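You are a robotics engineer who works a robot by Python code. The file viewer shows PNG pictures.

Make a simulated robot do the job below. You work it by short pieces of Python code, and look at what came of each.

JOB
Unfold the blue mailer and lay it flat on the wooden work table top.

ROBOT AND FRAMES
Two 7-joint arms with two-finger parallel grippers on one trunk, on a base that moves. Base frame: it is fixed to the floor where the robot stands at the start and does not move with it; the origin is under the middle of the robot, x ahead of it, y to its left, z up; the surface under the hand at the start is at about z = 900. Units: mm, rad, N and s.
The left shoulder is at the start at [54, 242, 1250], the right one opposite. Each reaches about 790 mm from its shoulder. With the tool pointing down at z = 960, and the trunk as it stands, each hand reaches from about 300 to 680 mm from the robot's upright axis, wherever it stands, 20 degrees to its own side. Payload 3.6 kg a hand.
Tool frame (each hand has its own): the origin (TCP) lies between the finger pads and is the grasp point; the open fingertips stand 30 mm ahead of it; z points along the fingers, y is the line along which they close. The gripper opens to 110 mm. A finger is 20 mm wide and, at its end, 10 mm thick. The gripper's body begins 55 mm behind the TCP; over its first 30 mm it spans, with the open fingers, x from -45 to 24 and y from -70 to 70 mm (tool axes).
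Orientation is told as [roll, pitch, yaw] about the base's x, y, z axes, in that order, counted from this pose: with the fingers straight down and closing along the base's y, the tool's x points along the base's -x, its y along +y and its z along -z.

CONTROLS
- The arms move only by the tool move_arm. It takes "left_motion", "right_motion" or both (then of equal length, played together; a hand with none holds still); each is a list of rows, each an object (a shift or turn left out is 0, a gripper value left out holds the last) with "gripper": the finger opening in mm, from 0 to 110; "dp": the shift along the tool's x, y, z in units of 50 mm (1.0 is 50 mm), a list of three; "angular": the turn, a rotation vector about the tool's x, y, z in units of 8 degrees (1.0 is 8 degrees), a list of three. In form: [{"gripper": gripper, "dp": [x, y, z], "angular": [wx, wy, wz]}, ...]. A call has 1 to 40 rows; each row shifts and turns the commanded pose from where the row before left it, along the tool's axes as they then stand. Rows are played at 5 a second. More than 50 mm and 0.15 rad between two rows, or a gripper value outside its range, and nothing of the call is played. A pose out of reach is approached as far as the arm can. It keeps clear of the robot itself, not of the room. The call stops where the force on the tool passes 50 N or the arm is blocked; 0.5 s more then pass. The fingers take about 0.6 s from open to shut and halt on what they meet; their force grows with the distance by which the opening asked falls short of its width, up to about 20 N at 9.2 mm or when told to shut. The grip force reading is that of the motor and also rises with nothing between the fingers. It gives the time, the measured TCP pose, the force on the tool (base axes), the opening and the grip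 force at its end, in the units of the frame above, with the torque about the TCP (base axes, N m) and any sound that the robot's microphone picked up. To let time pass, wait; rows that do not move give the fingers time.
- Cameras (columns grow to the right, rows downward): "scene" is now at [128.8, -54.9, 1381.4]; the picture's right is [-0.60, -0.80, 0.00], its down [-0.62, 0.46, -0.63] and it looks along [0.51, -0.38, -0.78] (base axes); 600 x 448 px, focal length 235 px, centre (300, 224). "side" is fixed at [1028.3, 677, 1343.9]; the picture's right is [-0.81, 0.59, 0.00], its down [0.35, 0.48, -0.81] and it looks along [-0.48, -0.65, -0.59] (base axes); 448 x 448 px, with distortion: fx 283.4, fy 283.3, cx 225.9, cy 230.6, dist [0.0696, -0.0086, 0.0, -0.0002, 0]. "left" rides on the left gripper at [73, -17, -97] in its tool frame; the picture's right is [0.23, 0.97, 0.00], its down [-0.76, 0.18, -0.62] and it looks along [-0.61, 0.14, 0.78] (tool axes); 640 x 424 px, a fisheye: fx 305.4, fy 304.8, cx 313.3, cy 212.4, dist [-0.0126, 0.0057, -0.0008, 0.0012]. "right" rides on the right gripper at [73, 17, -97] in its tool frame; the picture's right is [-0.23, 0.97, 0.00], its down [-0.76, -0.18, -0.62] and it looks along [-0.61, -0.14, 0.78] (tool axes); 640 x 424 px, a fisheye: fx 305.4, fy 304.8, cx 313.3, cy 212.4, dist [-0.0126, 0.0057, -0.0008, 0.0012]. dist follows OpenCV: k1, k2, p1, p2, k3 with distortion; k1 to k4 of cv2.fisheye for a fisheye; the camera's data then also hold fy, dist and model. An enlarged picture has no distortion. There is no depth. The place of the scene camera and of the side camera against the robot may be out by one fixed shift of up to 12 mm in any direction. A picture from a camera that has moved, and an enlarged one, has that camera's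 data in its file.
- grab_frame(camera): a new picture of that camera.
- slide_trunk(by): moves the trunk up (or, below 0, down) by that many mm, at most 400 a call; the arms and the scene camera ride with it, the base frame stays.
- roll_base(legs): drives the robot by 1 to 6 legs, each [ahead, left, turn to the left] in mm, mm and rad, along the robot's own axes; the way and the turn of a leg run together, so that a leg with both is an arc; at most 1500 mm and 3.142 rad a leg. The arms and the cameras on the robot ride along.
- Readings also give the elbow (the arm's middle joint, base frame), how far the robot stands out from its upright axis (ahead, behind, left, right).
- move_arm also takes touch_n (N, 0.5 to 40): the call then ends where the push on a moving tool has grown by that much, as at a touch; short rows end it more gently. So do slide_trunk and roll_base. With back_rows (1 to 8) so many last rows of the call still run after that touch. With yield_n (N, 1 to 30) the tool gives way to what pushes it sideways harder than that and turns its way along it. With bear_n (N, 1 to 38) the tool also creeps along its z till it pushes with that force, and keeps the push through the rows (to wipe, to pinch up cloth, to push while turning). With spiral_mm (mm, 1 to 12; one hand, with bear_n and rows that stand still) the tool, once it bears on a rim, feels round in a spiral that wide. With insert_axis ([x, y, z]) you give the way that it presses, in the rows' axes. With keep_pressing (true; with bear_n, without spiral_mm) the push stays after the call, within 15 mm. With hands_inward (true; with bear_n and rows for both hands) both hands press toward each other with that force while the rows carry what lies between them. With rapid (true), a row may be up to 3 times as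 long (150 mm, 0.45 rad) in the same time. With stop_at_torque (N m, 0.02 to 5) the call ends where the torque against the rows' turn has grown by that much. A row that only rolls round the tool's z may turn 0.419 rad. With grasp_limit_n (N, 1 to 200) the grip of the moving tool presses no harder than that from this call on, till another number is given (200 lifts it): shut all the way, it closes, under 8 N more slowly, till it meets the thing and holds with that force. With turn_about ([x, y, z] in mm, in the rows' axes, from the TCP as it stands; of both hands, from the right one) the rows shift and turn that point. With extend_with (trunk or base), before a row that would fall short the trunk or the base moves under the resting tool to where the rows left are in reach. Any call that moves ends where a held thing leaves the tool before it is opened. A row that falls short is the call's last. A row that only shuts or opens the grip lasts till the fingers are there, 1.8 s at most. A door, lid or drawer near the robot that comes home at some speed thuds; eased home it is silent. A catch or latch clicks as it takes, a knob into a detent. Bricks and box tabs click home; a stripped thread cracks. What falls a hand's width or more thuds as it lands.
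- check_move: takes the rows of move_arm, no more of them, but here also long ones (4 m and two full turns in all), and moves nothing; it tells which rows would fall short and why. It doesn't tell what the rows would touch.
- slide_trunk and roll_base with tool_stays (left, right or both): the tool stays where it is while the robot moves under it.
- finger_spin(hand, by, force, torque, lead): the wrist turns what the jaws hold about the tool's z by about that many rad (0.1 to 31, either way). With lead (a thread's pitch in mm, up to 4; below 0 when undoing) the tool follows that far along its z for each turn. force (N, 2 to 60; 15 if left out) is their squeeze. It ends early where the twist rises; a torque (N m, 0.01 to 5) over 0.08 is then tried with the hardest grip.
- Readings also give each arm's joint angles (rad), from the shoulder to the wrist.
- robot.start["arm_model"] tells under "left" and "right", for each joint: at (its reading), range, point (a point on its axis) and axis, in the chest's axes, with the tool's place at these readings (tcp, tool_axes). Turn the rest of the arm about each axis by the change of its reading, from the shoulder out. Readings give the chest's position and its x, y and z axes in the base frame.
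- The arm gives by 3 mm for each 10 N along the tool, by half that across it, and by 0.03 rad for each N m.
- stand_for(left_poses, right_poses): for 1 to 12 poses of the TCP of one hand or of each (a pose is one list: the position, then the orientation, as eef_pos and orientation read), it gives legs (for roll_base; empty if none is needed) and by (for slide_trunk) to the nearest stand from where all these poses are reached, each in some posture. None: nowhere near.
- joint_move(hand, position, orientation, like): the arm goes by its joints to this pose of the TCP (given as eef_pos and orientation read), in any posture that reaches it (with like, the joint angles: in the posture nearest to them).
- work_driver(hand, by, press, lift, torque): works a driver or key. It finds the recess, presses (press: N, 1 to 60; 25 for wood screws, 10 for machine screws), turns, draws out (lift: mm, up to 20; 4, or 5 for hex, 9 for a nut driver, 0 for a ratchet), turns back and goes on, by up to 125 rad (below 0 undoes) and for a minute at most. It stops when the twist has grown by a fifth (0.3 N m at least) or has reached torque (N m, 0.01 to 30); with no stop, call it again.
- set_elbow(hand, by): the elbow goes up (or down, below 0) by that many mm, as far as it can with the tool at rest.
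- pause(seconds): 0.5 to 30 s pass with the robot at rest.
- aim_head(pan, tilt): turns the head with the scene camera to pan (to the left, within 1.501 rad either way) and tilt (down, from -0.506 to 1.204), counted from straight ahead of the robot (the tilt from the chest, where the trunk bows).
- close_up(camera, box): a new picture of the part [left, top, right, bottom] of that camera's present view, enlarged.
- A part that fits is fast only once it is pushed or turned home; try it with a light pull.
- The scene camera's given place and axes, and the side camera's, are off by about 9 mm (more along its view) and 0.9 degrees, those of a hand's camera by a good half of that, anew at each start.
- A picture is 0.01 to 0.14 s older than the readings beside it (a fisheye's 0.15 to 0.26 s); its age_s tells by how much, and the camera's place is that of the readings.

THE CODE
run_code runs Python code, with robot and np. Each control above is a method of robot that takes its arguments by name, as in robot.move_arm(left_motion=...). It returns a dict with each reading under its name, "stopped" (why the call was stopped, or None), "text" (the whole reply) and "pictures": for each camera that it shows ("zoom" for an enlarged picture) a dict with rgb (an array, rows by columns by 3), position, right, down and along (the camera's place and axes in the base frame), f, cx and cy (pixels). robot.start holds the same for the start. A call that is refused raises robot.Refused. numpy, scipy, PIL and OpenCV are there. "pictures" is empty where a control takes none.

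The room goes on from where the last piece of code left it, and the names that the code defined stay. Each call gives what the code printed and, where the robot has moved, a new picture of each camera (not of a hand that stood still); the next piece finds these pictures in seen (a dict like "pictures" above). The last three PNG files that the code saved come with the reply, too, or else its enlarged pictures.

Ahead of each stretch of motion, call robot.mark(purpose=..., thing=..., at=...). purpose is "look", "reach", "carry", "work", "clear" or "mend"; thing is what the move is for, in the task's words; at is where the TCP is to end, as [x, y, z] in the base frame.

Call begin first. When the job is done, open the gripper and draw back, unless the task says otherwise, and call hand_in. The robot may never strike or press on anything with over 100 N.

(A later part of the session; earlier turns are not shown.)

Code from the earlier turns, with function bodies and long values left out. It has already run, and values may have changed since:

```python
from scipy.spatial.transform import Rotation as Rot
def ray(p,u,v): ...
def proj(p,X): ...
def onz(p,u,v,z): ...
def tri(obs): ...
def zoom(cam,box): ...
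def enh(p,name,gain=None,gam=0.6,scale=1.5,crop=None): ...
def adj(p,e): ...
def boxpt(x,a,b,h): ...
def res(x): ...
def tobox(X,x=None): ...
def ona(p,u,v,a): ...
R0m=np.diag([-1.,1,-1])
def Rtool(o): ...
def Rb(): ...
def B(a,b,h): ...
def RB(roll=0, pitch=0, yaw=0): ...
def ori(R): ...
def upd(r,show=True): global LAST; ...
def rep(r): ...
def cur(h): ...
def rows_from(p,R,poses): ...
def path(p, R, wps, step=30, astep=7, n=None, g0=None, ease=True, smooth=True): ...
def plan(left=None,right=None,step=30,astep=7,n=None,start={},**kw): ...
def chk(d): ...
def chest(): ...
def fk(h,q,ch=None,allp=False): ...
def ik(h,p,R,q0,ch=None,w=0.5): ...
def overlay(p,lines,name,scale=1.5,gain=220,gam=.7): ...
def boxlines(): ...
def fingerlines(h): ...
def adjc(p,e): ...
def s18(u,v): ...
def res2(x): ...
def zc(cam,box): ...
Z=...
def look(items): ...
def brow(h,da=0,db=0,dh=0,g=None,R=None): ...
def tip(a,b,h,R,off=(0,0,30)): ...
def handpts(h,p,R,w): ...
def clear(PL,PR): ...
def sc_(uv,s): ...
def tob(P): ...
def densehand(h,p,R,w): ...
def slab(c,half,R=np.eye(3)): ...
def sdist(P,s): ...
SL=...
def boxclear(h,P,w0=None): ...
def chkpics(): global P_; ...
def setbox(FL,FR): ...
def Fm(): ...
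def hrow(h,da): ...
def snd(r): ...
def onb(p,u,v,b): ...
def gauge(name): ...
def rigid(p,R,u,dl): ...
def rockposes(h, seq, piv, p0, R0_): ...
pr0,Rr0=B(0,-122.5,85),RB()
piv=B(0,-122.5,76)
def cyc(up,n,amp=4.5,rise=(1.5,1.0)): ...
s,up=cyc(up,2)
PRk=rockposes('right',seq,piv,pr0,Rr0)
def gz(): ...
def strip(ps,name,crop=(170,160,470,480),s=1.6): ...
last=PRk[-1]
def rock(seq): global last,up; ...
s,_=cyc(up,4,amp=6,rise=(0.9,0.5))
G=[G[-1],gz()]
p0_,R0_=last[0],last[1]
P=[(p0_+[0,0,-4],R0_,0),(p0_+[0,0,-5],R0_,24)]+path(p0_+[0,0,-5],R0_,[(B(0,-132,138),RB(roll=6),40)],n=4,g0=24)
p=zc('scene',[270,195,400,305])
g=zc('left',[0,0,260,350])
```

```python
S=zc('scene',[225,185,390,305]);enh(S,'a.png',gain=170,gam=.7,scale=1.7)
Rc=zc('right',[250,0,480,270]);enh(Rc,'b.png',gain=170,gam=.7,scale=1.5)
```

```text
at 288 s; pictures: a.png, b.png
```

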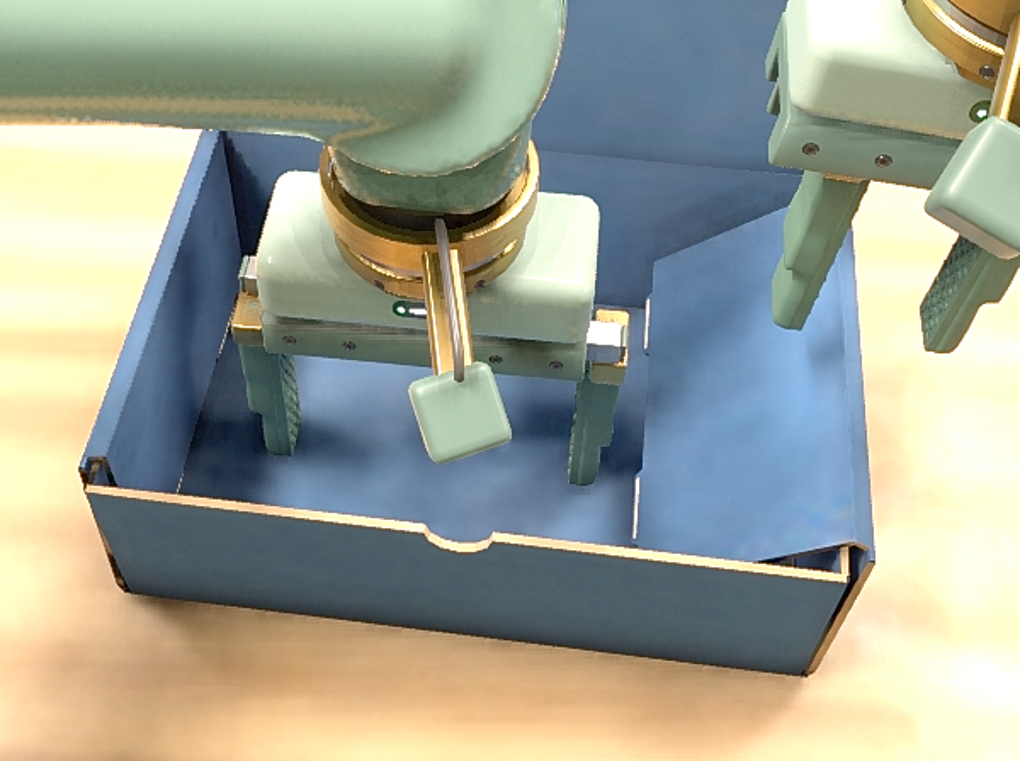

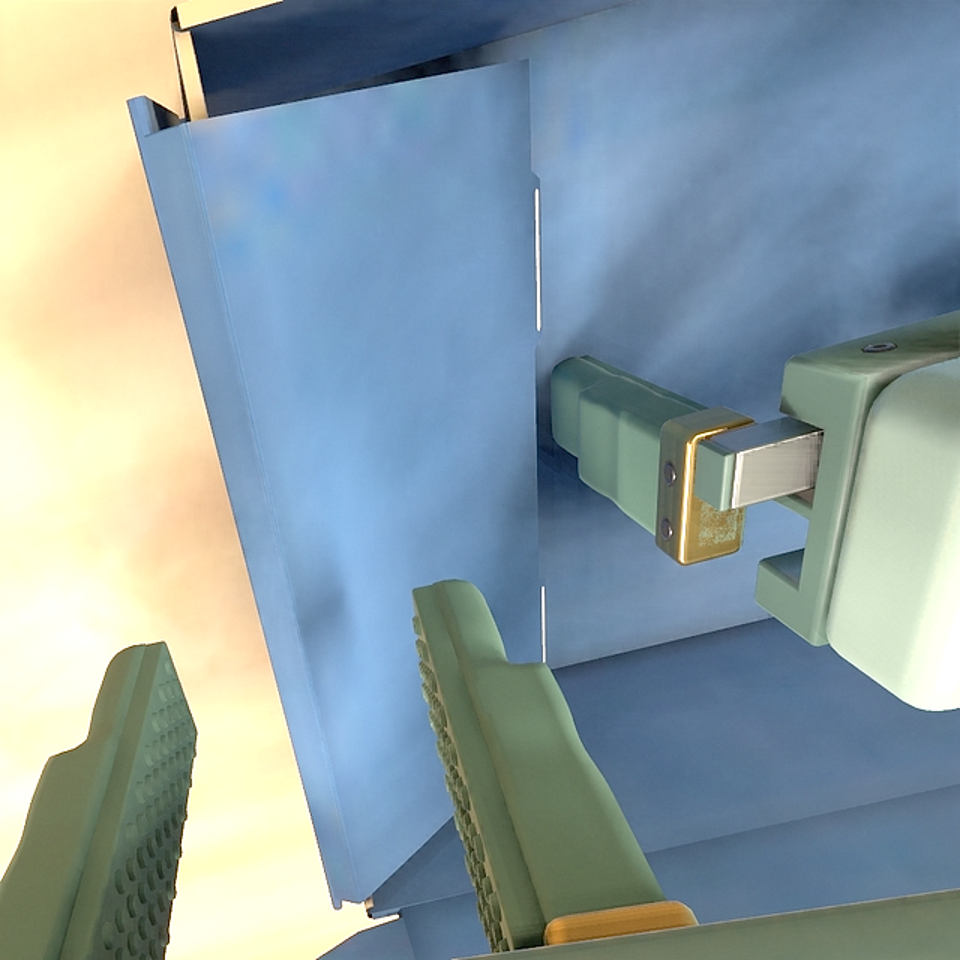

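```python
setbox(onz(S,*sc_((126,593),1.7),900),onz(S,*sc_((807,676),1.7),900))
print('rib',tobox(tri([(S,*sc_((638,476),1.7)),(Rc,*sc_((539,331),1.5))])[0]),tobox(tri([(S,*sc_((635,540),1.7)),(Rc,*sc_((537,188),1.5))])[0]))
print('back corner',ona(S,*sc_((653,263),1.7),78),'front corner',ona(Rc,*sc_((527,60),1.5),-78.5))
print('C',tobox(tri([(S,*sc_((852,543),1.7)),(Rc,*sc_((187,123),1.5))])[0]),'B',tobox(tri([(S,*sc_((875,561),1.7)),(Rc,*sc_((128,100),1.5))])[0]))
rep(LAST)
```

```text
width 249.6 centre in start-box frame [3.8 4.7 0. ] yaw -6.2
rib [-26.6 -58.9  30. ] [-53.2 -58.8  29.5]
back corner [ 78.  -60.   31.9] front corner [ -78.5  149.8 -584.6]
C [ -76.4 -125.2   80. ] B [ -80.8 -132.6   78.1]
stopped: None clock 288.1
left tcp [-3.  18.1 32.5] rpy [ 0.1 -0.7  0.4] F [ 1.4  1.9 33.3] T [-0.0, 0.13, 0.08] w 108.7 gf 0.1 elbow [-146.3  256.5  305.9]
right tcp [  -3.6 -131.2  137.6] rpy [ 5.8 -0.2 -0. ] F [ 0.6  0.2 -0.2] T [-0.01, 0.02, 0.0] w 40.1 gf 0.0 elbow [-116.6 -416.2  365.1]
  > right joints allow a turn about the tool's z of: [1.745, -5.411]
  > stops so far: 1, the hardest at 64 N
at 288 s; pictures: none, as the robot has not moved
```

```python
def panel(P0,P1,a0,a1,t=1.4):
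    # slab between two (b,h) points, from a0 to a1
    P0=np.array(P0,float);P1=np.array(P1,float);v=P1-P0;L=np.linalg.norm(v);v/=L
    R=np.array([[1,0,0],[0,v[0],-v[1]],[0,v[1],v[0]]]);m=(P0+P1)/2
    return slab(((a0+a1)/2,m[0],m[1]),((a1-a0)/2,L/2,t),R)
SL['rin']=panel((-123,83),(-58,29.5),-79,79);SL['rw']=slab((0,-126,42),(83,6,42))
RH=RB(roll=-58);padL=np.array([0,55,30.])
def at(a,b,h,R,off): return B(a,b,h)-R@off
pl,Rl=cur('left');pr,Rr=cur('right')
pl_c=pl+[0,0,-10]
R1_=RB(roll=-22);R2_=RB(roll=-45)
PL=[(pl+[0,0,-3],Rl,None),(pl+[0,0,5],Rl,None)]+path(pl+[0,0,5],Rl,[(at(3,48,22,R1_,padL),R1_),(at(6,-15,24,R2_,padL),R2_),(at(8,-52,24,RH,padL),RH),(at(8,-75,15.5,RH,padL),RH)],n=13)
PR=path(pr,Rr,[(B(0,-275,150),RB(),30)],n=7,g0=40);PR+=[PR[-1]]*(len(PL)-7)
boxclear('left',PL);c=clear(PL,PR);print(c[:,0])
d=dict(left_motion=rows_from(pl_c,Rl,PL),right_motion=rows_from(pr,Rr,PR));t=robot.check_move(**d)['text'];print(t)
for p,R,g in PL: print(tobox(p+R@padL),tobox(p+R@[0,-55,30]))
```

```text
left floor -3 | floor 5 | floor 7 | rin 7 | rin 11 | floor 16 | floor 17 | floor 17 | floor 16 | floor 16 | floor 15 | floor 15 | rin 10 | rin 4 | rin 2
[ 54.6  75.4 107.1 132.  157.7 175.  183.8 179.4 168.2 157.3 147.5 138.  128.1 119.  112.1]
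every row is in reach
[-3.  73.1 -0.4] [ -2.3 -36.9  -0.6]
[-3.  73.1  7.6] [ -2.3 -36.9   7.4]
[-2.8 72.   9.5] [ -2.2 -38.   13.3]
[-2.  68.2 13.6] [ -1.6 -41.   26.2]
[-0.5 62.  17.8] [ -0.2 -45.6  41. ]
[ 1.4 54.3 20.8] [  1.5 -50.4  54.4]
[ 3.5 45.7 22.2] [  3.5 -55.3  65.9]
[ 4.7 33.  23. ] [  4.7 -63.2  76.4]
[ 5.2 16.8 23.7] [  5.2 -73.8  86.2]
[ 5.5 -0.8 24. ] [  5.5 -84.7  95.1]
[  6.1 -17.4  24. ] [  6.1 -94.  102.9]
[  7. -32.  24.] [   7.  -100.6  110.1]
[  7.9 -48.7  24. ] [   7.9 -108.5  116.4]
[  8.1 -65.5  19.7] [   8.1 -123.8  112.9]
[  8.  -75.   15.5] [   8.  -133.3  108.8]
at 288 s; pictures: scene, side
```

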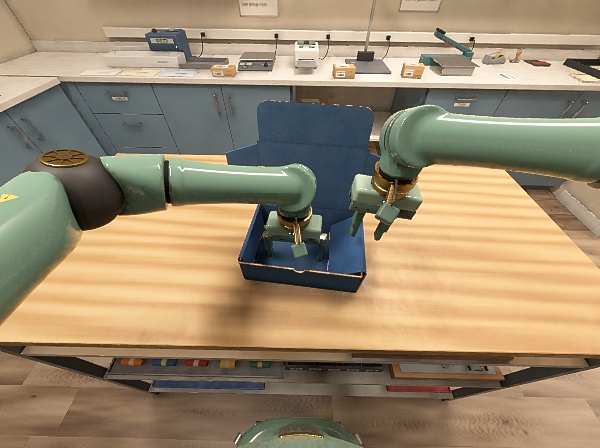

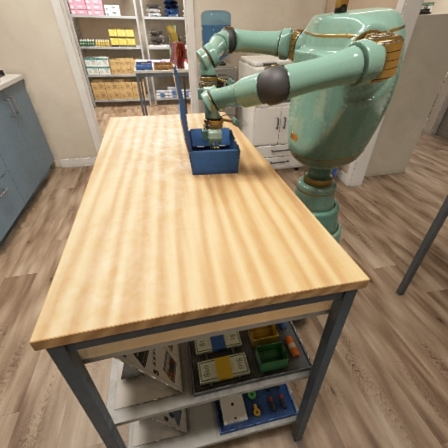

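```python
robot.mark(purpose='clear',thing="blue mailer's floor",at=[float(v) for v in pl+[0,0,8]])
r=upd(robot.move_arm(left_motion=[brow('left',dh=7)]*2+[brow('left',dh=4)]))
pl,Rl=cur('left');pr,Rr=cur('right')
PL=path(pl,Rl,[(at(3,52,24,R1_,padL),R1_),(at(6,-15,24,R2_,padL),R2_),(at(8,-50,22,RH,padL),RH),(at(8,-73,15,RH,padL),RH)],n=13)
PR=path(pr,Rr,[(B(0,-275,150),RB(),30)],n=7,g0=40);PR+=[PR[-1]]*(len(PL)-7)
boxclear('left',PL);c=clear(PL,PR);print(c[:,0])
d=dict(left_motion=rows_from(pl,Rl,PL),right_motion=rows_from(pr,Rr,PR));t=robot.check_move(**d)['text'];print(t)
if 'every row' in t and not r['stopped']:
    robot.mark(purpose='reach',thing="blue mailer's right inner wall",at=[float(v) for v in PL[-1][0]])
    r=upd(robot.move_arm(**d))
    p,R=cur('left');print('pad tip',tobox(p+R@padL))
    S=zc('scene',[225,185,410,305]);enh(S,'a.png',gain=170,gam=.7,scale=1.7)
```

```text
stopped: None clock 289.1
left tcp [-4.1 20.1 36.9] rpy [ 0.3 -0.2  0.2] F [-0.7  0.7 -0.2] T [-0.04, 0.0, 0.01] w 109.8 gf 0.1 elbow [-148.   259.9  307.4]
right tcp [  -1.1 -132.   138.3] rpy [ 5.8 -0.2 -0. ] F [-0.6  1.1 -0.1] T [0.03, 0.01, 0.01] w 40.1 gf 0.0 elbow [-116.6 -416.2  365.1]
  > left joints allow a turn about the tool's z of: [4.712, -1.745]
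  > stops so far: 1, the hardest at 64 N
left floor 7 | rin 10 | rin 14 | floor 18 | floor 18 | floor 18 | floor 17 | floor 16 | floor 15 | floor 13 | floor 12 | rin 6 | rin 4
[ 60.1  85.8 113.8 133.8 157.4 172.8 168.9 157.  147.4 139.1 130.5 121.  113.7]
every row is in reach
stopped: None clock 292.7
left tcp [  8.1 -75.8  75.6] rpy [-58.2   0.2   0.1] F [-0.   0.7  0.3] T [0.02, -0.01, -0.01] w 109.8 gf 0.0 elbow [-192.5  292.2  193.1]
right tcp [  -2.6 -274.1  149.7] rpy [-0.   0.2  0.1] F [ 0.3 -0.1 -0.2] T [0.01, -0.02, -0.02] w 30.2 gf 0.1 elbow [-172.6 -503.   371.9]
  > left joints allow a turn about the tool's z of: [4.014, -2.618]
  > right joints allow a turn about the tool's z of: [1.745, -5.236]
  > stops so far: 1, the hardest at 64 N
pad tip [  7.9 -72.3  13. ]
at 293 s; pictures: scene, right, left, side, a.png
```

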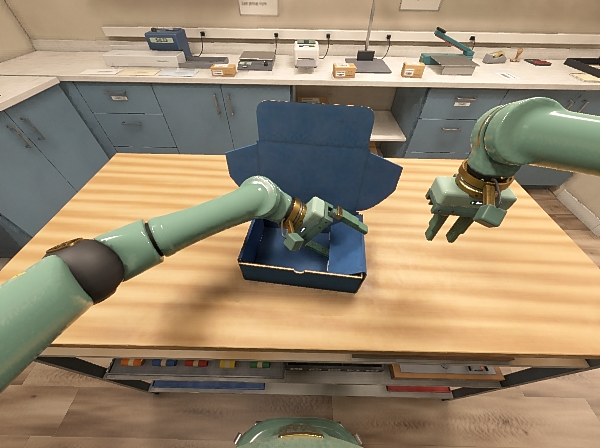

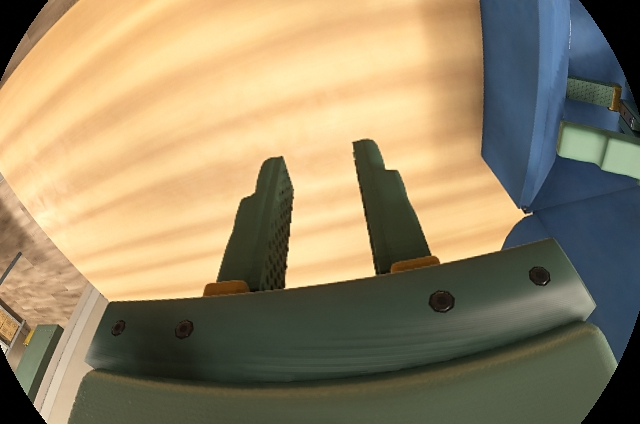

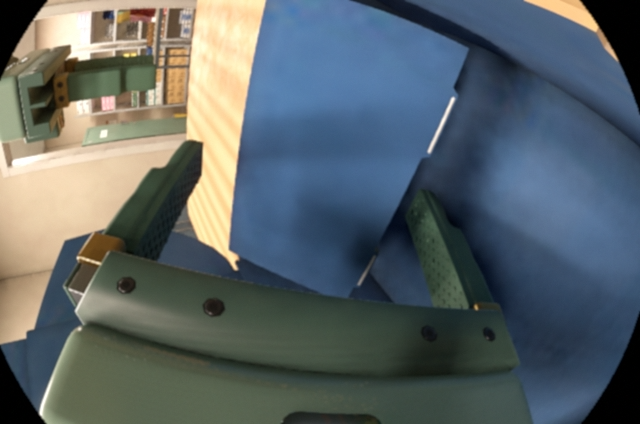

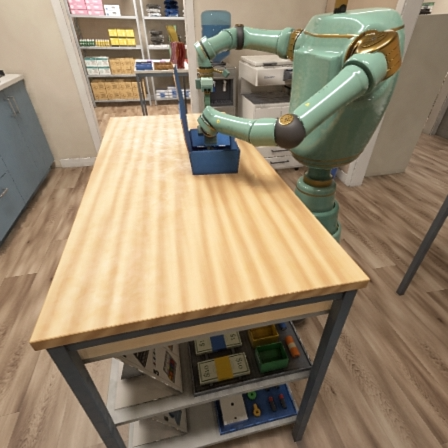

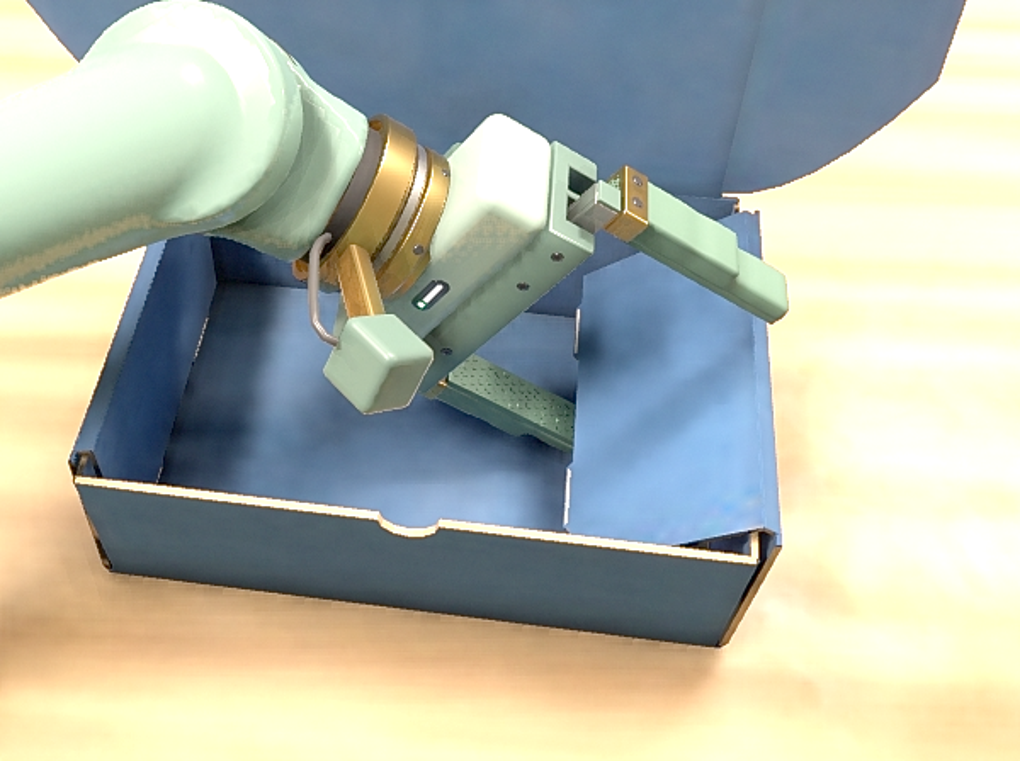

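```python
pl,Rl=cur('left')
PL=path(pl,Rl,[(at(8,-66,35,RH,padL),RH),(at(8,-65,55,RH,padL),RH),(at(8,-72,72,RH,padL),RH),(at(8,-80,86,RH,padL),RH)],n=8)
robot.mark(purpose='work',thing="blue mailer's right inner wall (swing it up)",at=[float(v) for v in PL[-1][0]])
r=upd(robot.move_arm(left_motion=rows_from(pl,Rl,PL)+[Z]*2))
S=zc('scene',[225,170,410,305]);overlay(S,boxlines(),'a.png',scale=1.7,gain=170)
D=zc('side',[175,100,260,185]);enh(D,'b.png',gain=170,gam=.7,scale=2)
```

```text
stopped: None clock 294.8
left tcp [  7.5 -83.6 148.2] rpy [-58.1   0.2  -0. ] F [-0.3  0.1  0.4] T [-0.0, 0.01, 0.03] w 109.8 gf 0.2 elbow [-177.4  297.6  232.7]
right tcp [  -2.5 -274.1  149.6] rpy [-0.   0.3  0.1] F [-1.1  0.4  0.3] T [0.05, -0.02, 0.03] w 30.2 gf 0.1 elbow [-172.6 -503.   371.9]
  > left joints allow a turn about the tool's z of: [4.189, -2.443]
  > stops so far: 1, the hardest at 64 N
at 295 s; pictures: scene, left, side, a.png, b.png
```

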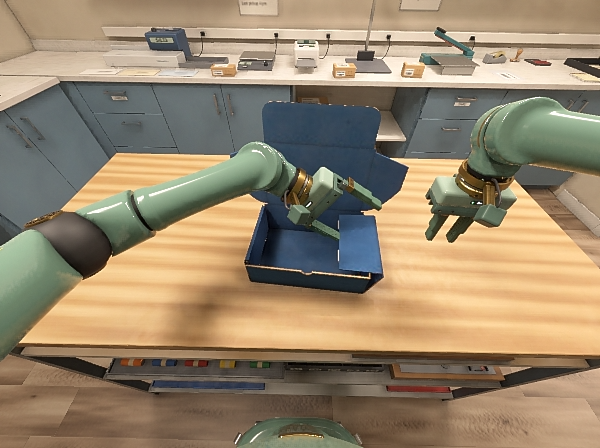

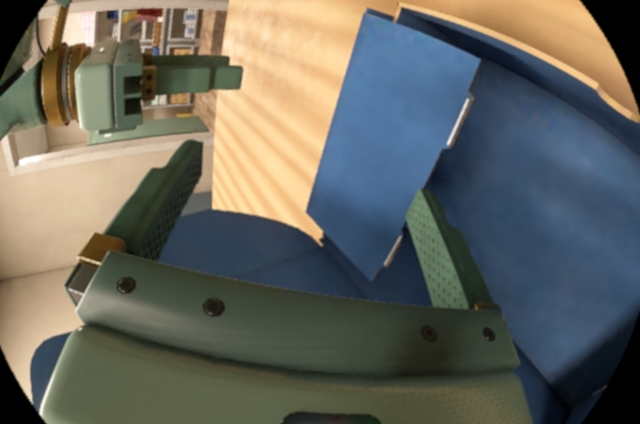

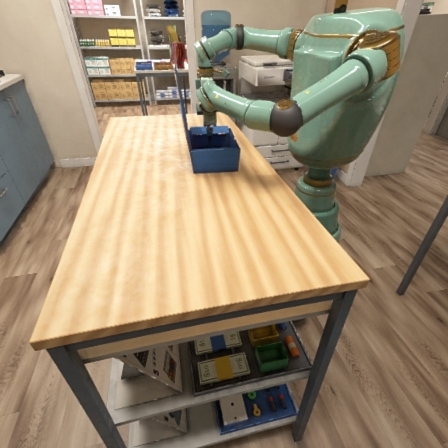

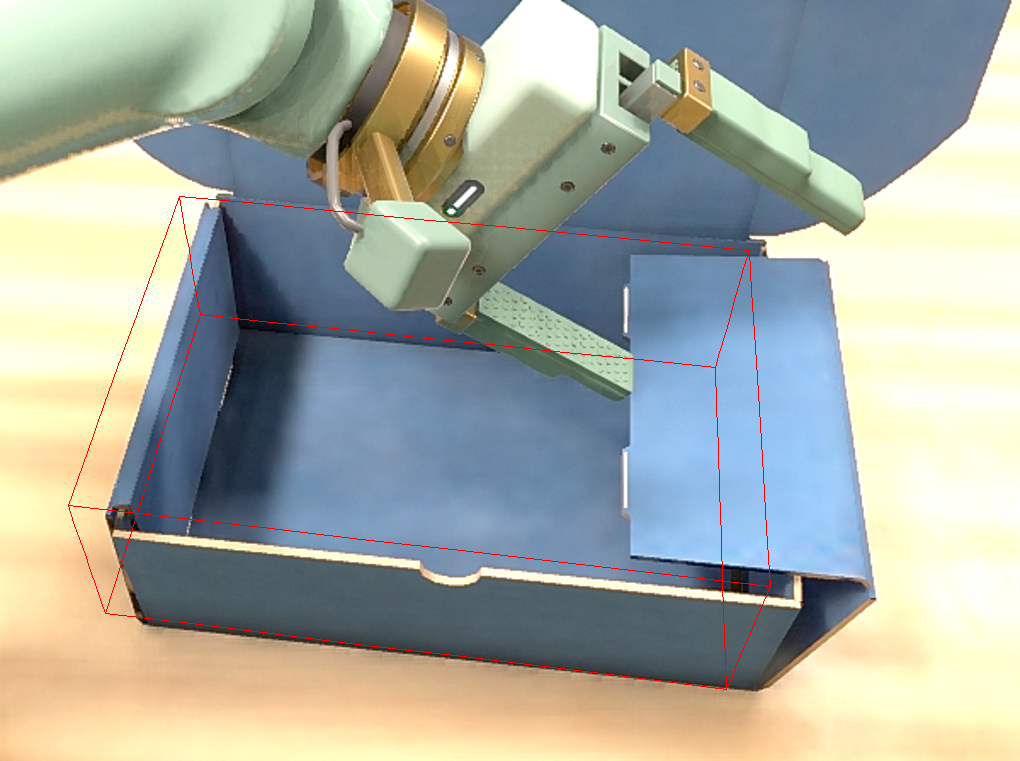

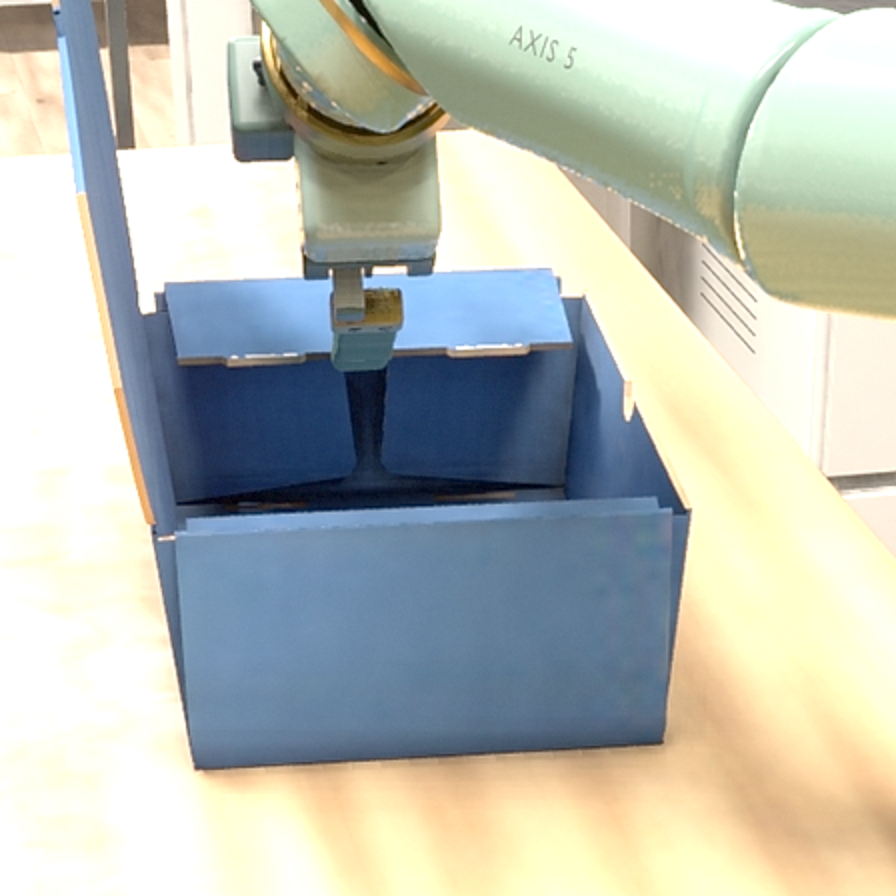

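```python
setbox(onz(S,*sc_((145,624),1.7),900),onz(S,*sc_((762,690),1.7),900))
print('edge',tobox(tri([(S,*sc_((630,556),1.7)),(D,*sc_((572,343),2))])[0]),'C',tobox(tri([(S,*sc_((864,578),1.7)),(D,*sc_((551,269),2))])[0]))
pl,Rl=cur('left');t0=tobox(pl+Rl@padL);print('pad tip',t0)
RH2=RB(roll=-68)
PL=path(pl,Rl,[(at(t0[0],t0[1]-14,t0[2]+14,RB(roll=-63),padL),RB(roll=-63)),(at(t0[0],t0[1]-36,t0[2]+34,RH2,padL),RH2)],n=6)
d=dict(left_motion=rows_from(pl,Rl,PL)+[Z]);t=robot.check_move(**d)['text'];print(t,clear(PL,[(*cur('right'),None)]*6)[:,0])
if 'every row' in t:
    r=upd(robot.move_arm(**d))
    S=zc('scene',[225,170,420,305]);overlay(S,boxlines(),'a.png',scale=1.7,gain=170)
    D=zc('side',[175,100,260,185]);enh(D,'b.png',gain=170,gam=.7,scale=2)
```

```text
width 251.0 centre in start-box frame [ 1.7 -9.5  0. ] yaw -5.2
edge [-75.9 -62.9  78.5] C [ -78.9 -144.    83.5]
pad tip [  6.9 -65.7  85.7]
every row is in reach [69.6 66.5 63.  58.5 53.5 51.5]
stopped: None clock 296.5
left tcp [  5.4 -96.3 182.5] rpy [-67.7  -0.4  -0.1] F [ 0.7  0.2 -0.9] T [-0.01, 0.0, 0.04] w 109.8 gf 0.0 elbow [-169.1  305.4  220.7]
right tcp [  -6.1 -259.7  149.6] rpy [ 0.1  0.3 -0.8] F [0.3 0.1 0.1] T [0.01, 0.03, -0.04] w 30.2 gf 0.1 elbow [-179.9 -485.8  371.9]
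  > left joints allow a turn about the tool's z of: [4.189, -2.618]
  > stops so far: 1, the hardest at 64 N
at 297 s; pictures: scene, left, side, a.png, b.png
```

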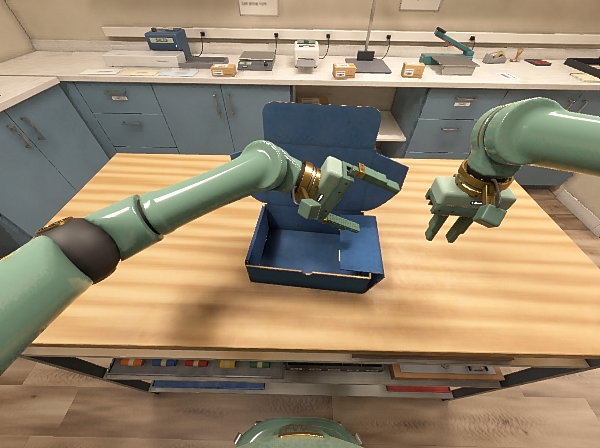

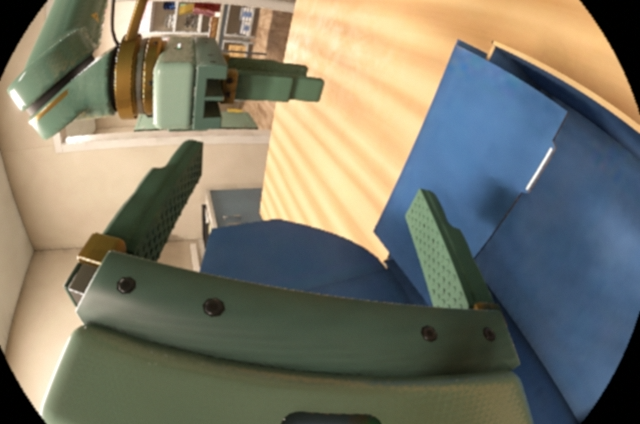

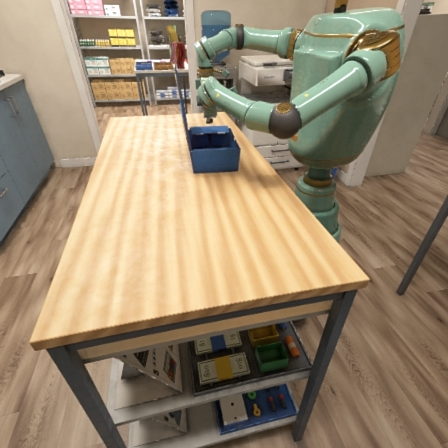

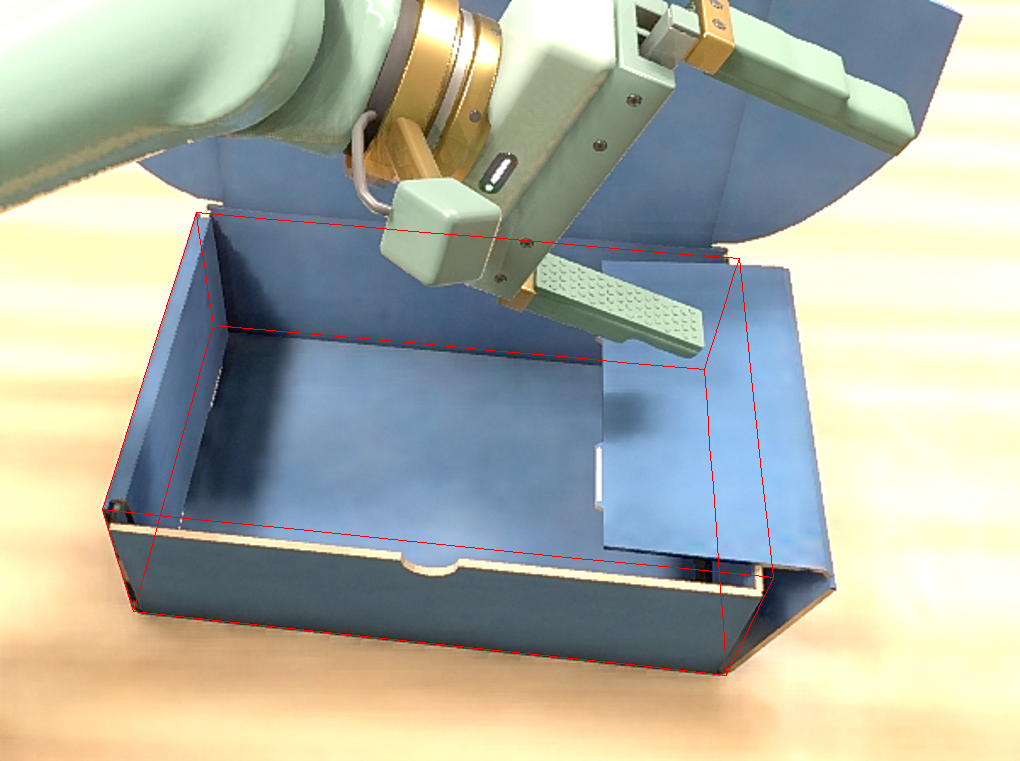

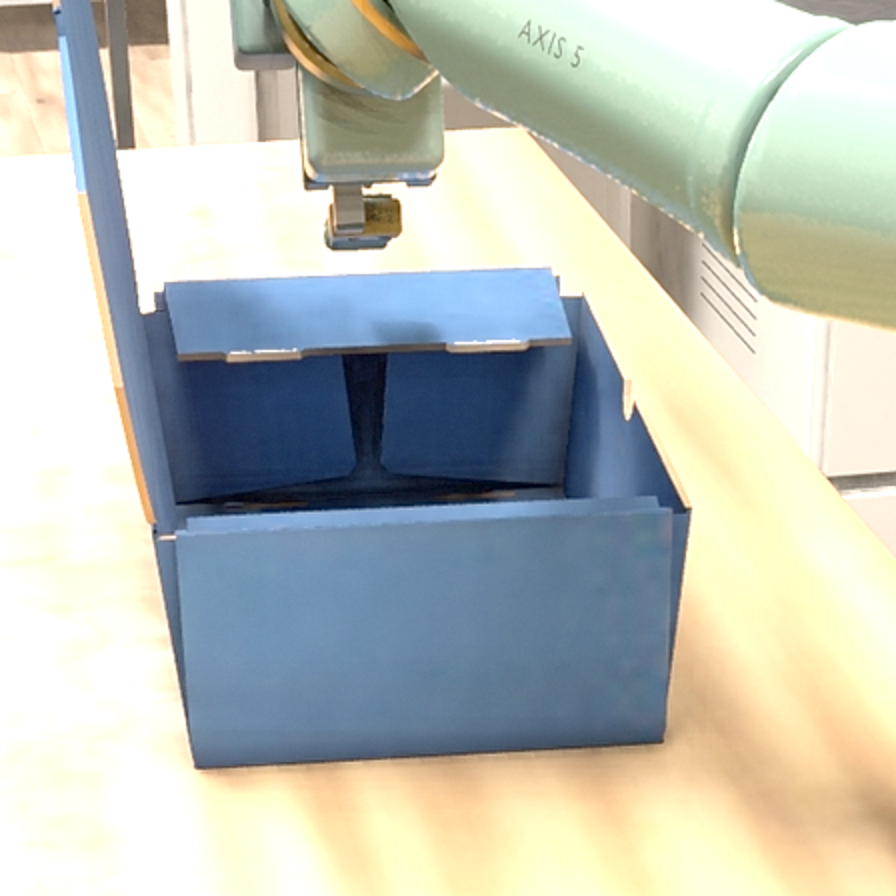

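```python
SL['rin']=panel((-144,83.5),(-60,79),-79,79);SL['rw']=panel((-126,1),(-147,82),-83,83,t=2);SL['rear']=slab((0,-122,41),(83,1.5,41))
pl,Rl=cur('left');pr,Rr=cur('right');n=16
PL=path(pl,Rl,[(B(0,-10,150),RB(roll=-38),90),(B(-8,48,105),RB(roll=-8),70),(B(-10,50,70),RB(),70),(B(-10,50,41),RB(),70)],n=n-2,g0=110);PL+=[PL[-1]]*2
PR=[(pr,Rr,30)]*6+path(pr,Rr,[(at(0,-75,112,RB(),padL),RB(),110),(at(0,-52,100,RB(),padL),RB(),110),(at(0,-52,67,RB(),padL),RB(),110)],n=n-6,g0=30)
boxclear('left',PL);boxclear('right',PR);c=clear(PL,PR);print(c[:,0])
d=dict(left_motion=rows_from(pl,Rl,PL),right_motion=rows_from(pr,Rr,PR));t=robot.check_move(**d)['text'];print(t)
```

```text
left rin 28 | rin 26 | rin 28 | rin 42 | rin 57 | lid 60 | rin 59 | lw 50 | lw 38 | lw 28 | lw 20 | lw 16 | lw 17 | floor 9 | floor 9 | floor 9
right lid 85 | lid 85 | lid 85 | lid 85 | lid 85 | lid 85 | lid 80 | rw 62 | rin 41 | rin 33 | rin 32 | rin 31 | rin 29 | rin 17 | rin 8 | rin 8
[ 54.9  68.7  84.2 101.5 119.9 138.8 151.1 150.  140.  121.   97.6  64.6  38.3  25.4  25.8  24.6]
every row is in reach
at 297 s; pictures: scene, side
```

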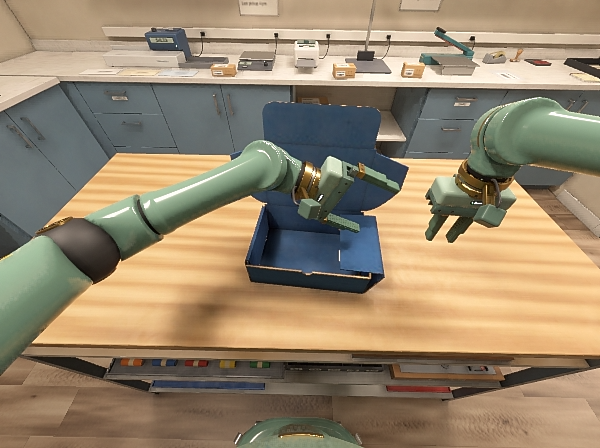

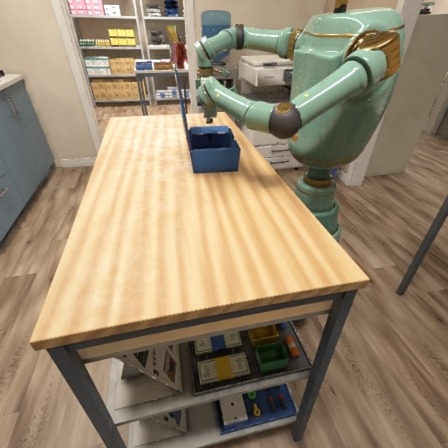

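```python
print({k:len(v) if isinstance(v,list) else v for k,v in d.items()})
for h in ['left','right']:
    p,R=cur(h); print(h,np.round(tobox(p),1))
```

```text
{'left_motion': 16, 'right_motion': 16}
left [  5.4 -96.3 182.5]
right [  -6.1 -259.7  149.6]
at 297 s; pictures: none, as the robot has not moved
```

```python
p=zc('scene',[200,150,440,330]);overlay(p,boxlines(),'a.png',scale=1.5)
q=zc('side',[155,85,275,205]);overlay(q,boxlines(),'b.png',scale=1.5)
for k,v in SL.items(): print(k,np.round(v[0]),np.round(v[1]))
for a,b in zip(PL,PR):
    print(np.round(tobox(a[0])),a[2] and round(a[2]),np.round(Rot.from_matrix(Rb().T@a[1]@R0m).as_euler('zyx',degrees=True)[::-1]),'|',np.round(tobox(b[0])),b[2] and round(b[2]),np.round(Rot.from_matrix(Rb().T@b[1]@R0m).as_euler('zyx',degrees=True)[::-1]))
print(clear(PL,PR)[:,0].round())
boxclear('left',PL);boxclear('right',PR)
```

```text
rw [   0. -136.   42.] [83. 42.  2.]
lw [  0. 122.  42.] [83.  6. 42.]
front [-87.   0.  40.] [  1. 124.  40.]
back [87.  0. 40.] [  1. 124.  40.]
lid [110.   0. 201.] [  1. 190. 122.]
floor [  0.   0. -48.] [2000. 2000.   50.]
rin [   0. -102.   81.] [79. 42.  1.]
rear [   0. -122.   41.] [83.  2. 41.]
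[  5. -89. 180.] 109 [-65.  -0.  -0.] | [  -6. -260.  150.] 30 [ 0.  0. -1.]
[  4. -73. 176.] 105 [-61.  -0.  -0.] | [  -6. -260.  150.] 30 [ 0.  0. -1.]
[  3. -54. 169.] 101 [-54.  -0.  -0.] | [  -6. -260.  150.] 30 [ 0.  0. -1.]
[  2. -37. 163.] 97 [-48.  -0.  -0.] | [  -6. -260.  150.] 30 [ 0.  0. -1.]
[  1. -21. 156.] 93 [-42.  -0.  -0.] | [  -6. -260.  150.] 30 [ 0.  0. -1.]
[ -0.  -6. 148.] 89 [-36.   0.   0.] | [  -6. -260.  150.] 30 [ 0.  0. -1.]
[ -2.   9. 141.] 85 [-30.   0.   0.] | [  -5. -251.  150.] 35 [ 0.  0. -1.]
[ -4.  23. 134.] 81 [-24.   0.   0.] | [  -4. -231.  149.] 46 [ 0.  0. -1.]
[ -5.  36. 125.] 77 [-18.   0.   0.] | [  -3. -208.  149.] 60 [ 0.  0. -1.]
[ -7.  45. 114.] 73 [-12.   0.   0.] | [  -2. -185.  147.] 74 [ 0.  0. -0.]
[-8. 49. 99.] 70 [-6.  0.  0.] | [  -1. -163.  146.] 88 [ 0.  0. -0.]
[-10.  50.  72.] 70 [-0.  0. -0.] | [  -0. -142.  144.] 102 [ 0.  0. -0.]
[-10.  50.  50.] 70 [-0.  0. -0.] | [   0. -119.  139.] 110 [-0.  0. -0.]
[-10.  50.  41.] 70 [-0.  0. -0.] | [  -0. -107.  126.] 110 [-0.  0. -0.]
[-10.  50.  41.] 70 [-0.  0. -0.] | [  -0. -107.  107.] 110 [-0.  0. -0.]
[-10.  50.  41.] 70 [-0.  0. -0.] | [  -0. -107.   97.] 110 [-0.  0. -0.]
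[ 55.  69.  84. 101. 120. 139. 151. 150. 140. 121.  98.  65.  38.  25.  26.  25.]
left rin 28 | rin 26 | rin 28 | rin 42 | rin 57 | lid 60 | rin 59 | lw 50 | lw 38 | lw 28 | lw 20 | lw 16 | lw 17 | floor 9 | floor 9 | floor 9
right lid 85 | lid 85 | lid 85 | lid 85 | lid 85 | lid 85 | lid 80 | rw 62 | rin 41 | rin 33 | rin 32 | rin 31 | rin 29 | rin 17 | rin 8 | rin 8
at 297 s; pictures: a.png, b.png
```

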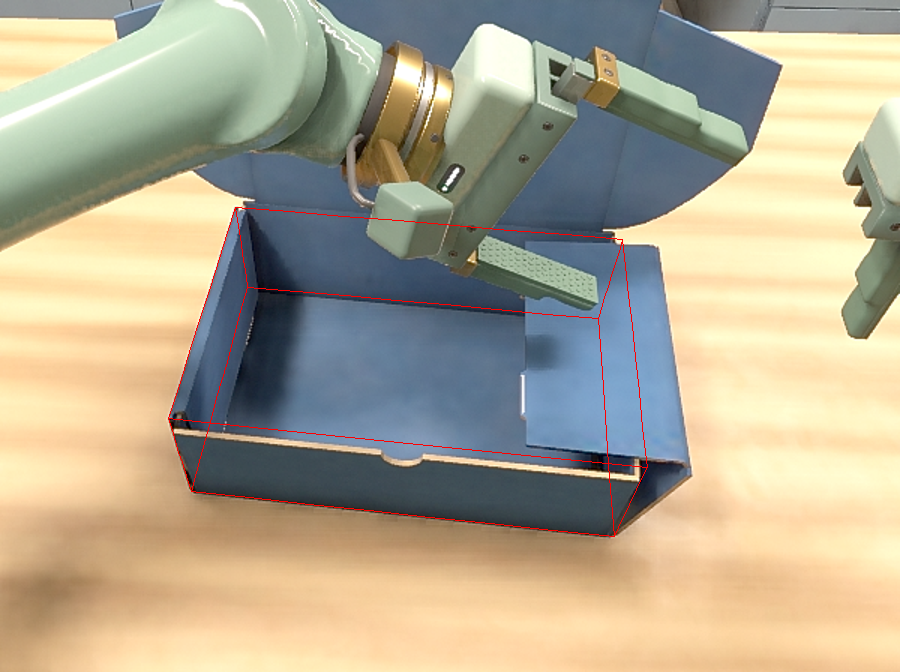

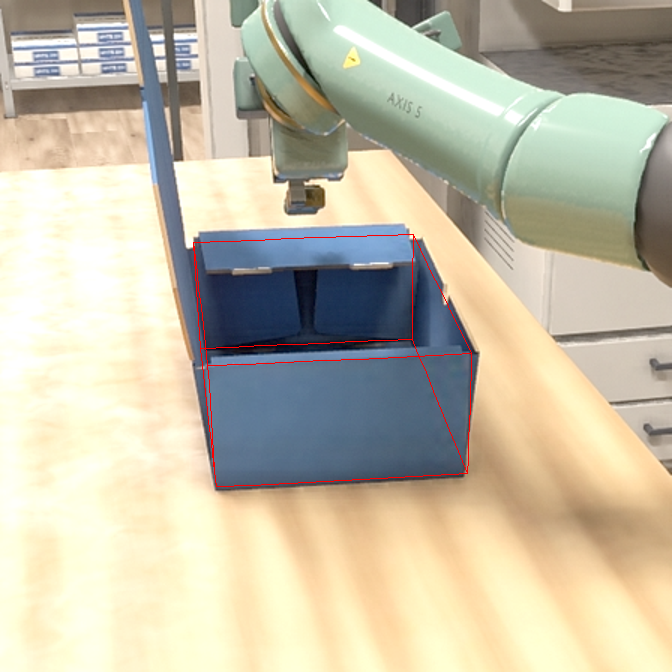

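```python
robot.mark(purpose='reach',thing='blue mailer: floor to hold, and the edge of its right inner wall',at=[float(v) for v in PR[-1][0]])
r=upd(robot.move_arm(**d))
p=zc('scene',[200,150,440,330]);overlay(p,boxlines(),'a.png',scale=1.5)
q=zc('side',[155,85,275,205]);overlay(q,boxlines(),'b.png',scale=1.5)
```

```text
stopped: None clock 300.1
left tcp [-8.2 51.3 41.3] rpy [-0.1 -0.1  0. ] F [ 0.4 -0.  -0.1] T [-0.01, 0.02, 0.02] w 69.7 gf 0.2 elbow [-142.7  292.2  315. ]
right tcp [   0.7 -105.8   94.7] rpy [-0.3  0.3 -0.3] F [-0.4 -0.2  0.6] T [0.02, 0.01, -0.02] w 109.8 gf 0.0 elbow [-104.9 -367.   351.2]
  > left joints allow a turn about the tool's z of: [4.712, -1.745]
  > right joints allow a turn about the tool's z of: [1.571, -5.061]
  > stops so far: 1, the hardest at 64 N
at 300 s; pictures: scene, right, left, side, a.png, b.png
```

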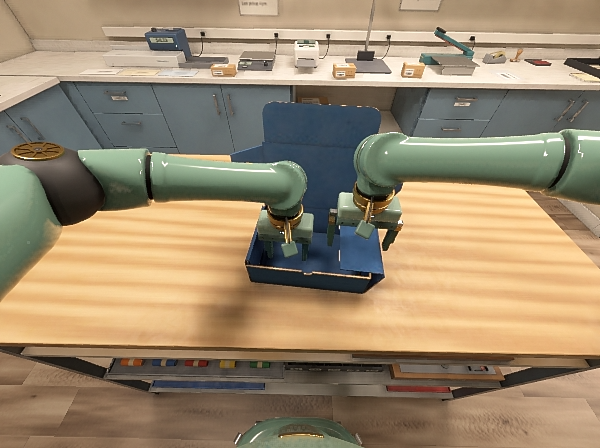

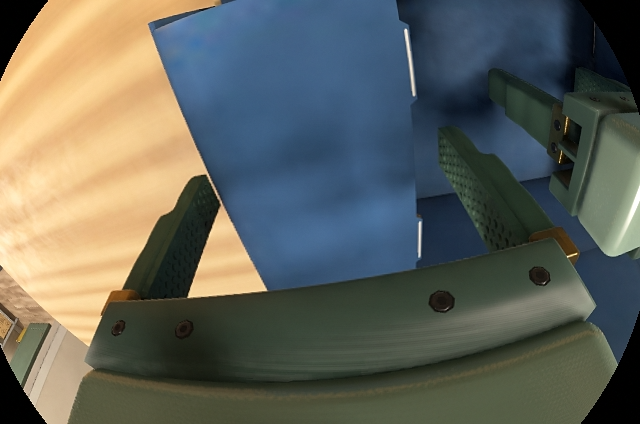

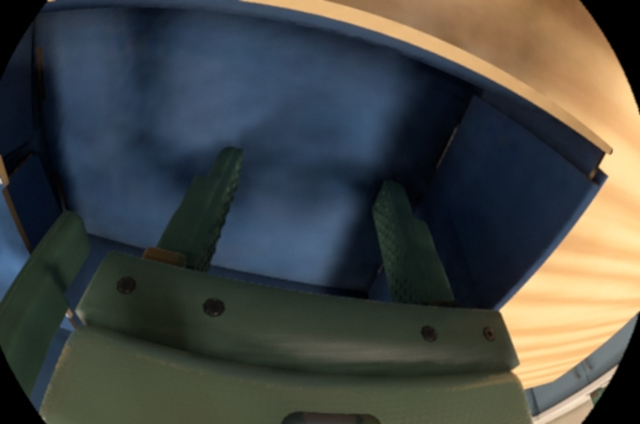

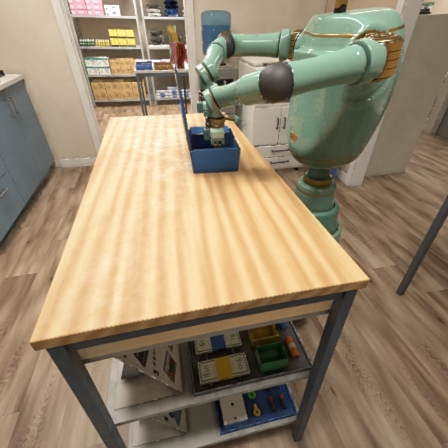

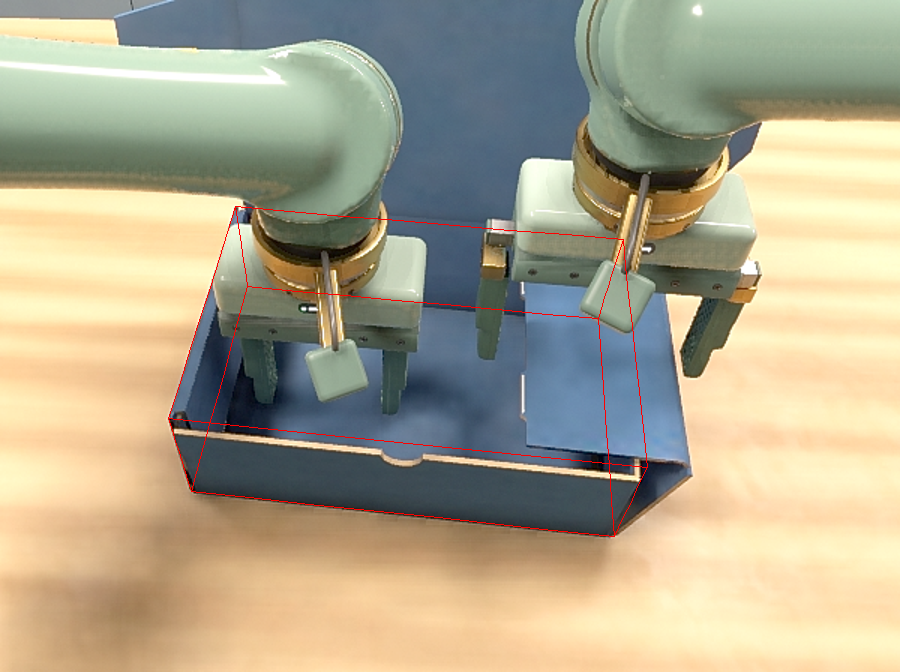

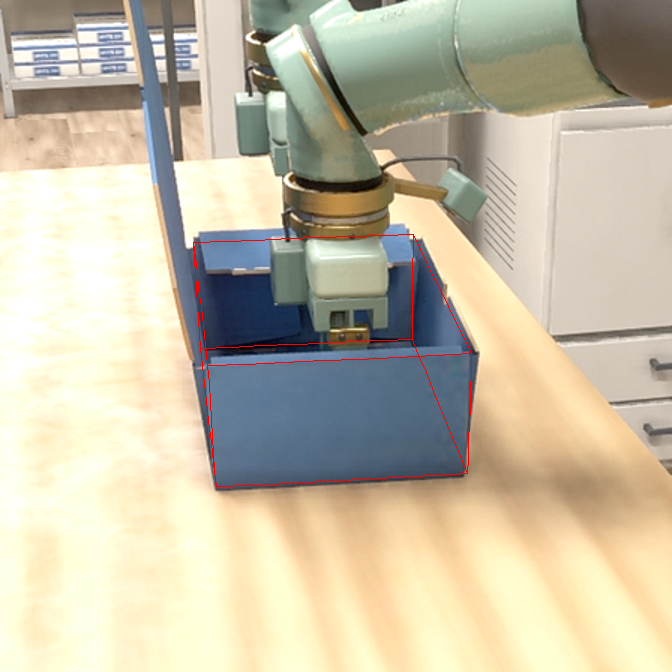

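```python
R=RB()
W=[(-70,72),(-100,85),(-127,89),(-160,83),(-186,71),(-210,66),(-235,59),(-256,45),(-269,25),(-274,6)]
wps=[(at(0,b,h,R,padL),R,None) for b,h in W]
PR=path(*cur('right'),wps,step=18)
d={'right_motion':rows_from(*cur('right'),PR)}
chk(d)
robot.mark(purpose='work',thing='blue mailer: hold floor, swing right side wall open flat',at=[float(v) for v in PR[-1][0]])
r=upd(robot.move_arm(left_motion=[Z]*4,bear_n=12,keep_pressing=True))
r=upd(robot.move_arm(**d))
p=zc('scene',[220,150,500,360]);overlay(p,boxlines(),'a.png',scale=1.5)
q=zc('side',[155,70,275,190]);overlay(q,boxlines(),'b.png',scale=1.5)
```

```text
18 rows: every row is in reach
stopped: None clock 301.1
left tcp [-8.  50.2 33. ] rpy [-0.1 -0.1  0.1] F [-3.5  1.2 13.4] T [0.05, 0.07, -0.02] w 69.8 gf 0.1 elbow [-145.4  290.9  310.2]
right tcp [   0.7 -106.2   95.7] rpy [-0.3  0.2 -0.3] F [-0.1  0.2 -0.2] T [0.02, 0.03, -0.05] w 109.8 gf 0.0 elbow [-105.8 -367.6  348.3]
  > left joints allow a turn about the tool's z of: [4.712, -1.745]
  > stops so far: 1, the hardest at 64 N
stopped: None clock 305.8
left tcp [-8.  50.1 33. ] rpy [-0.1 -0.1  0. ] F [-1.3  2.2 11.2] T [0.08, 0.06, 0.0] w 69.7 gf 0.0 elbow [-145.4  290.9  310.2]
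right tcp [   1.3 -331.1   35.7] rpy [ 0.4 -0.3  0.1] F [-0.1  0.5 -0.1] T [0.08, 0.04, 0.05] w 109.7 gf 0.0 elbow [-206.5 -506.3  315.2]
  > right joints allow a turn about the tool's z of: [1.745, -4.189]
  > stops so far: 1, the hardest at 64 N
at 306 s; pictures: scene, right, left, side, a.png, b.png
```

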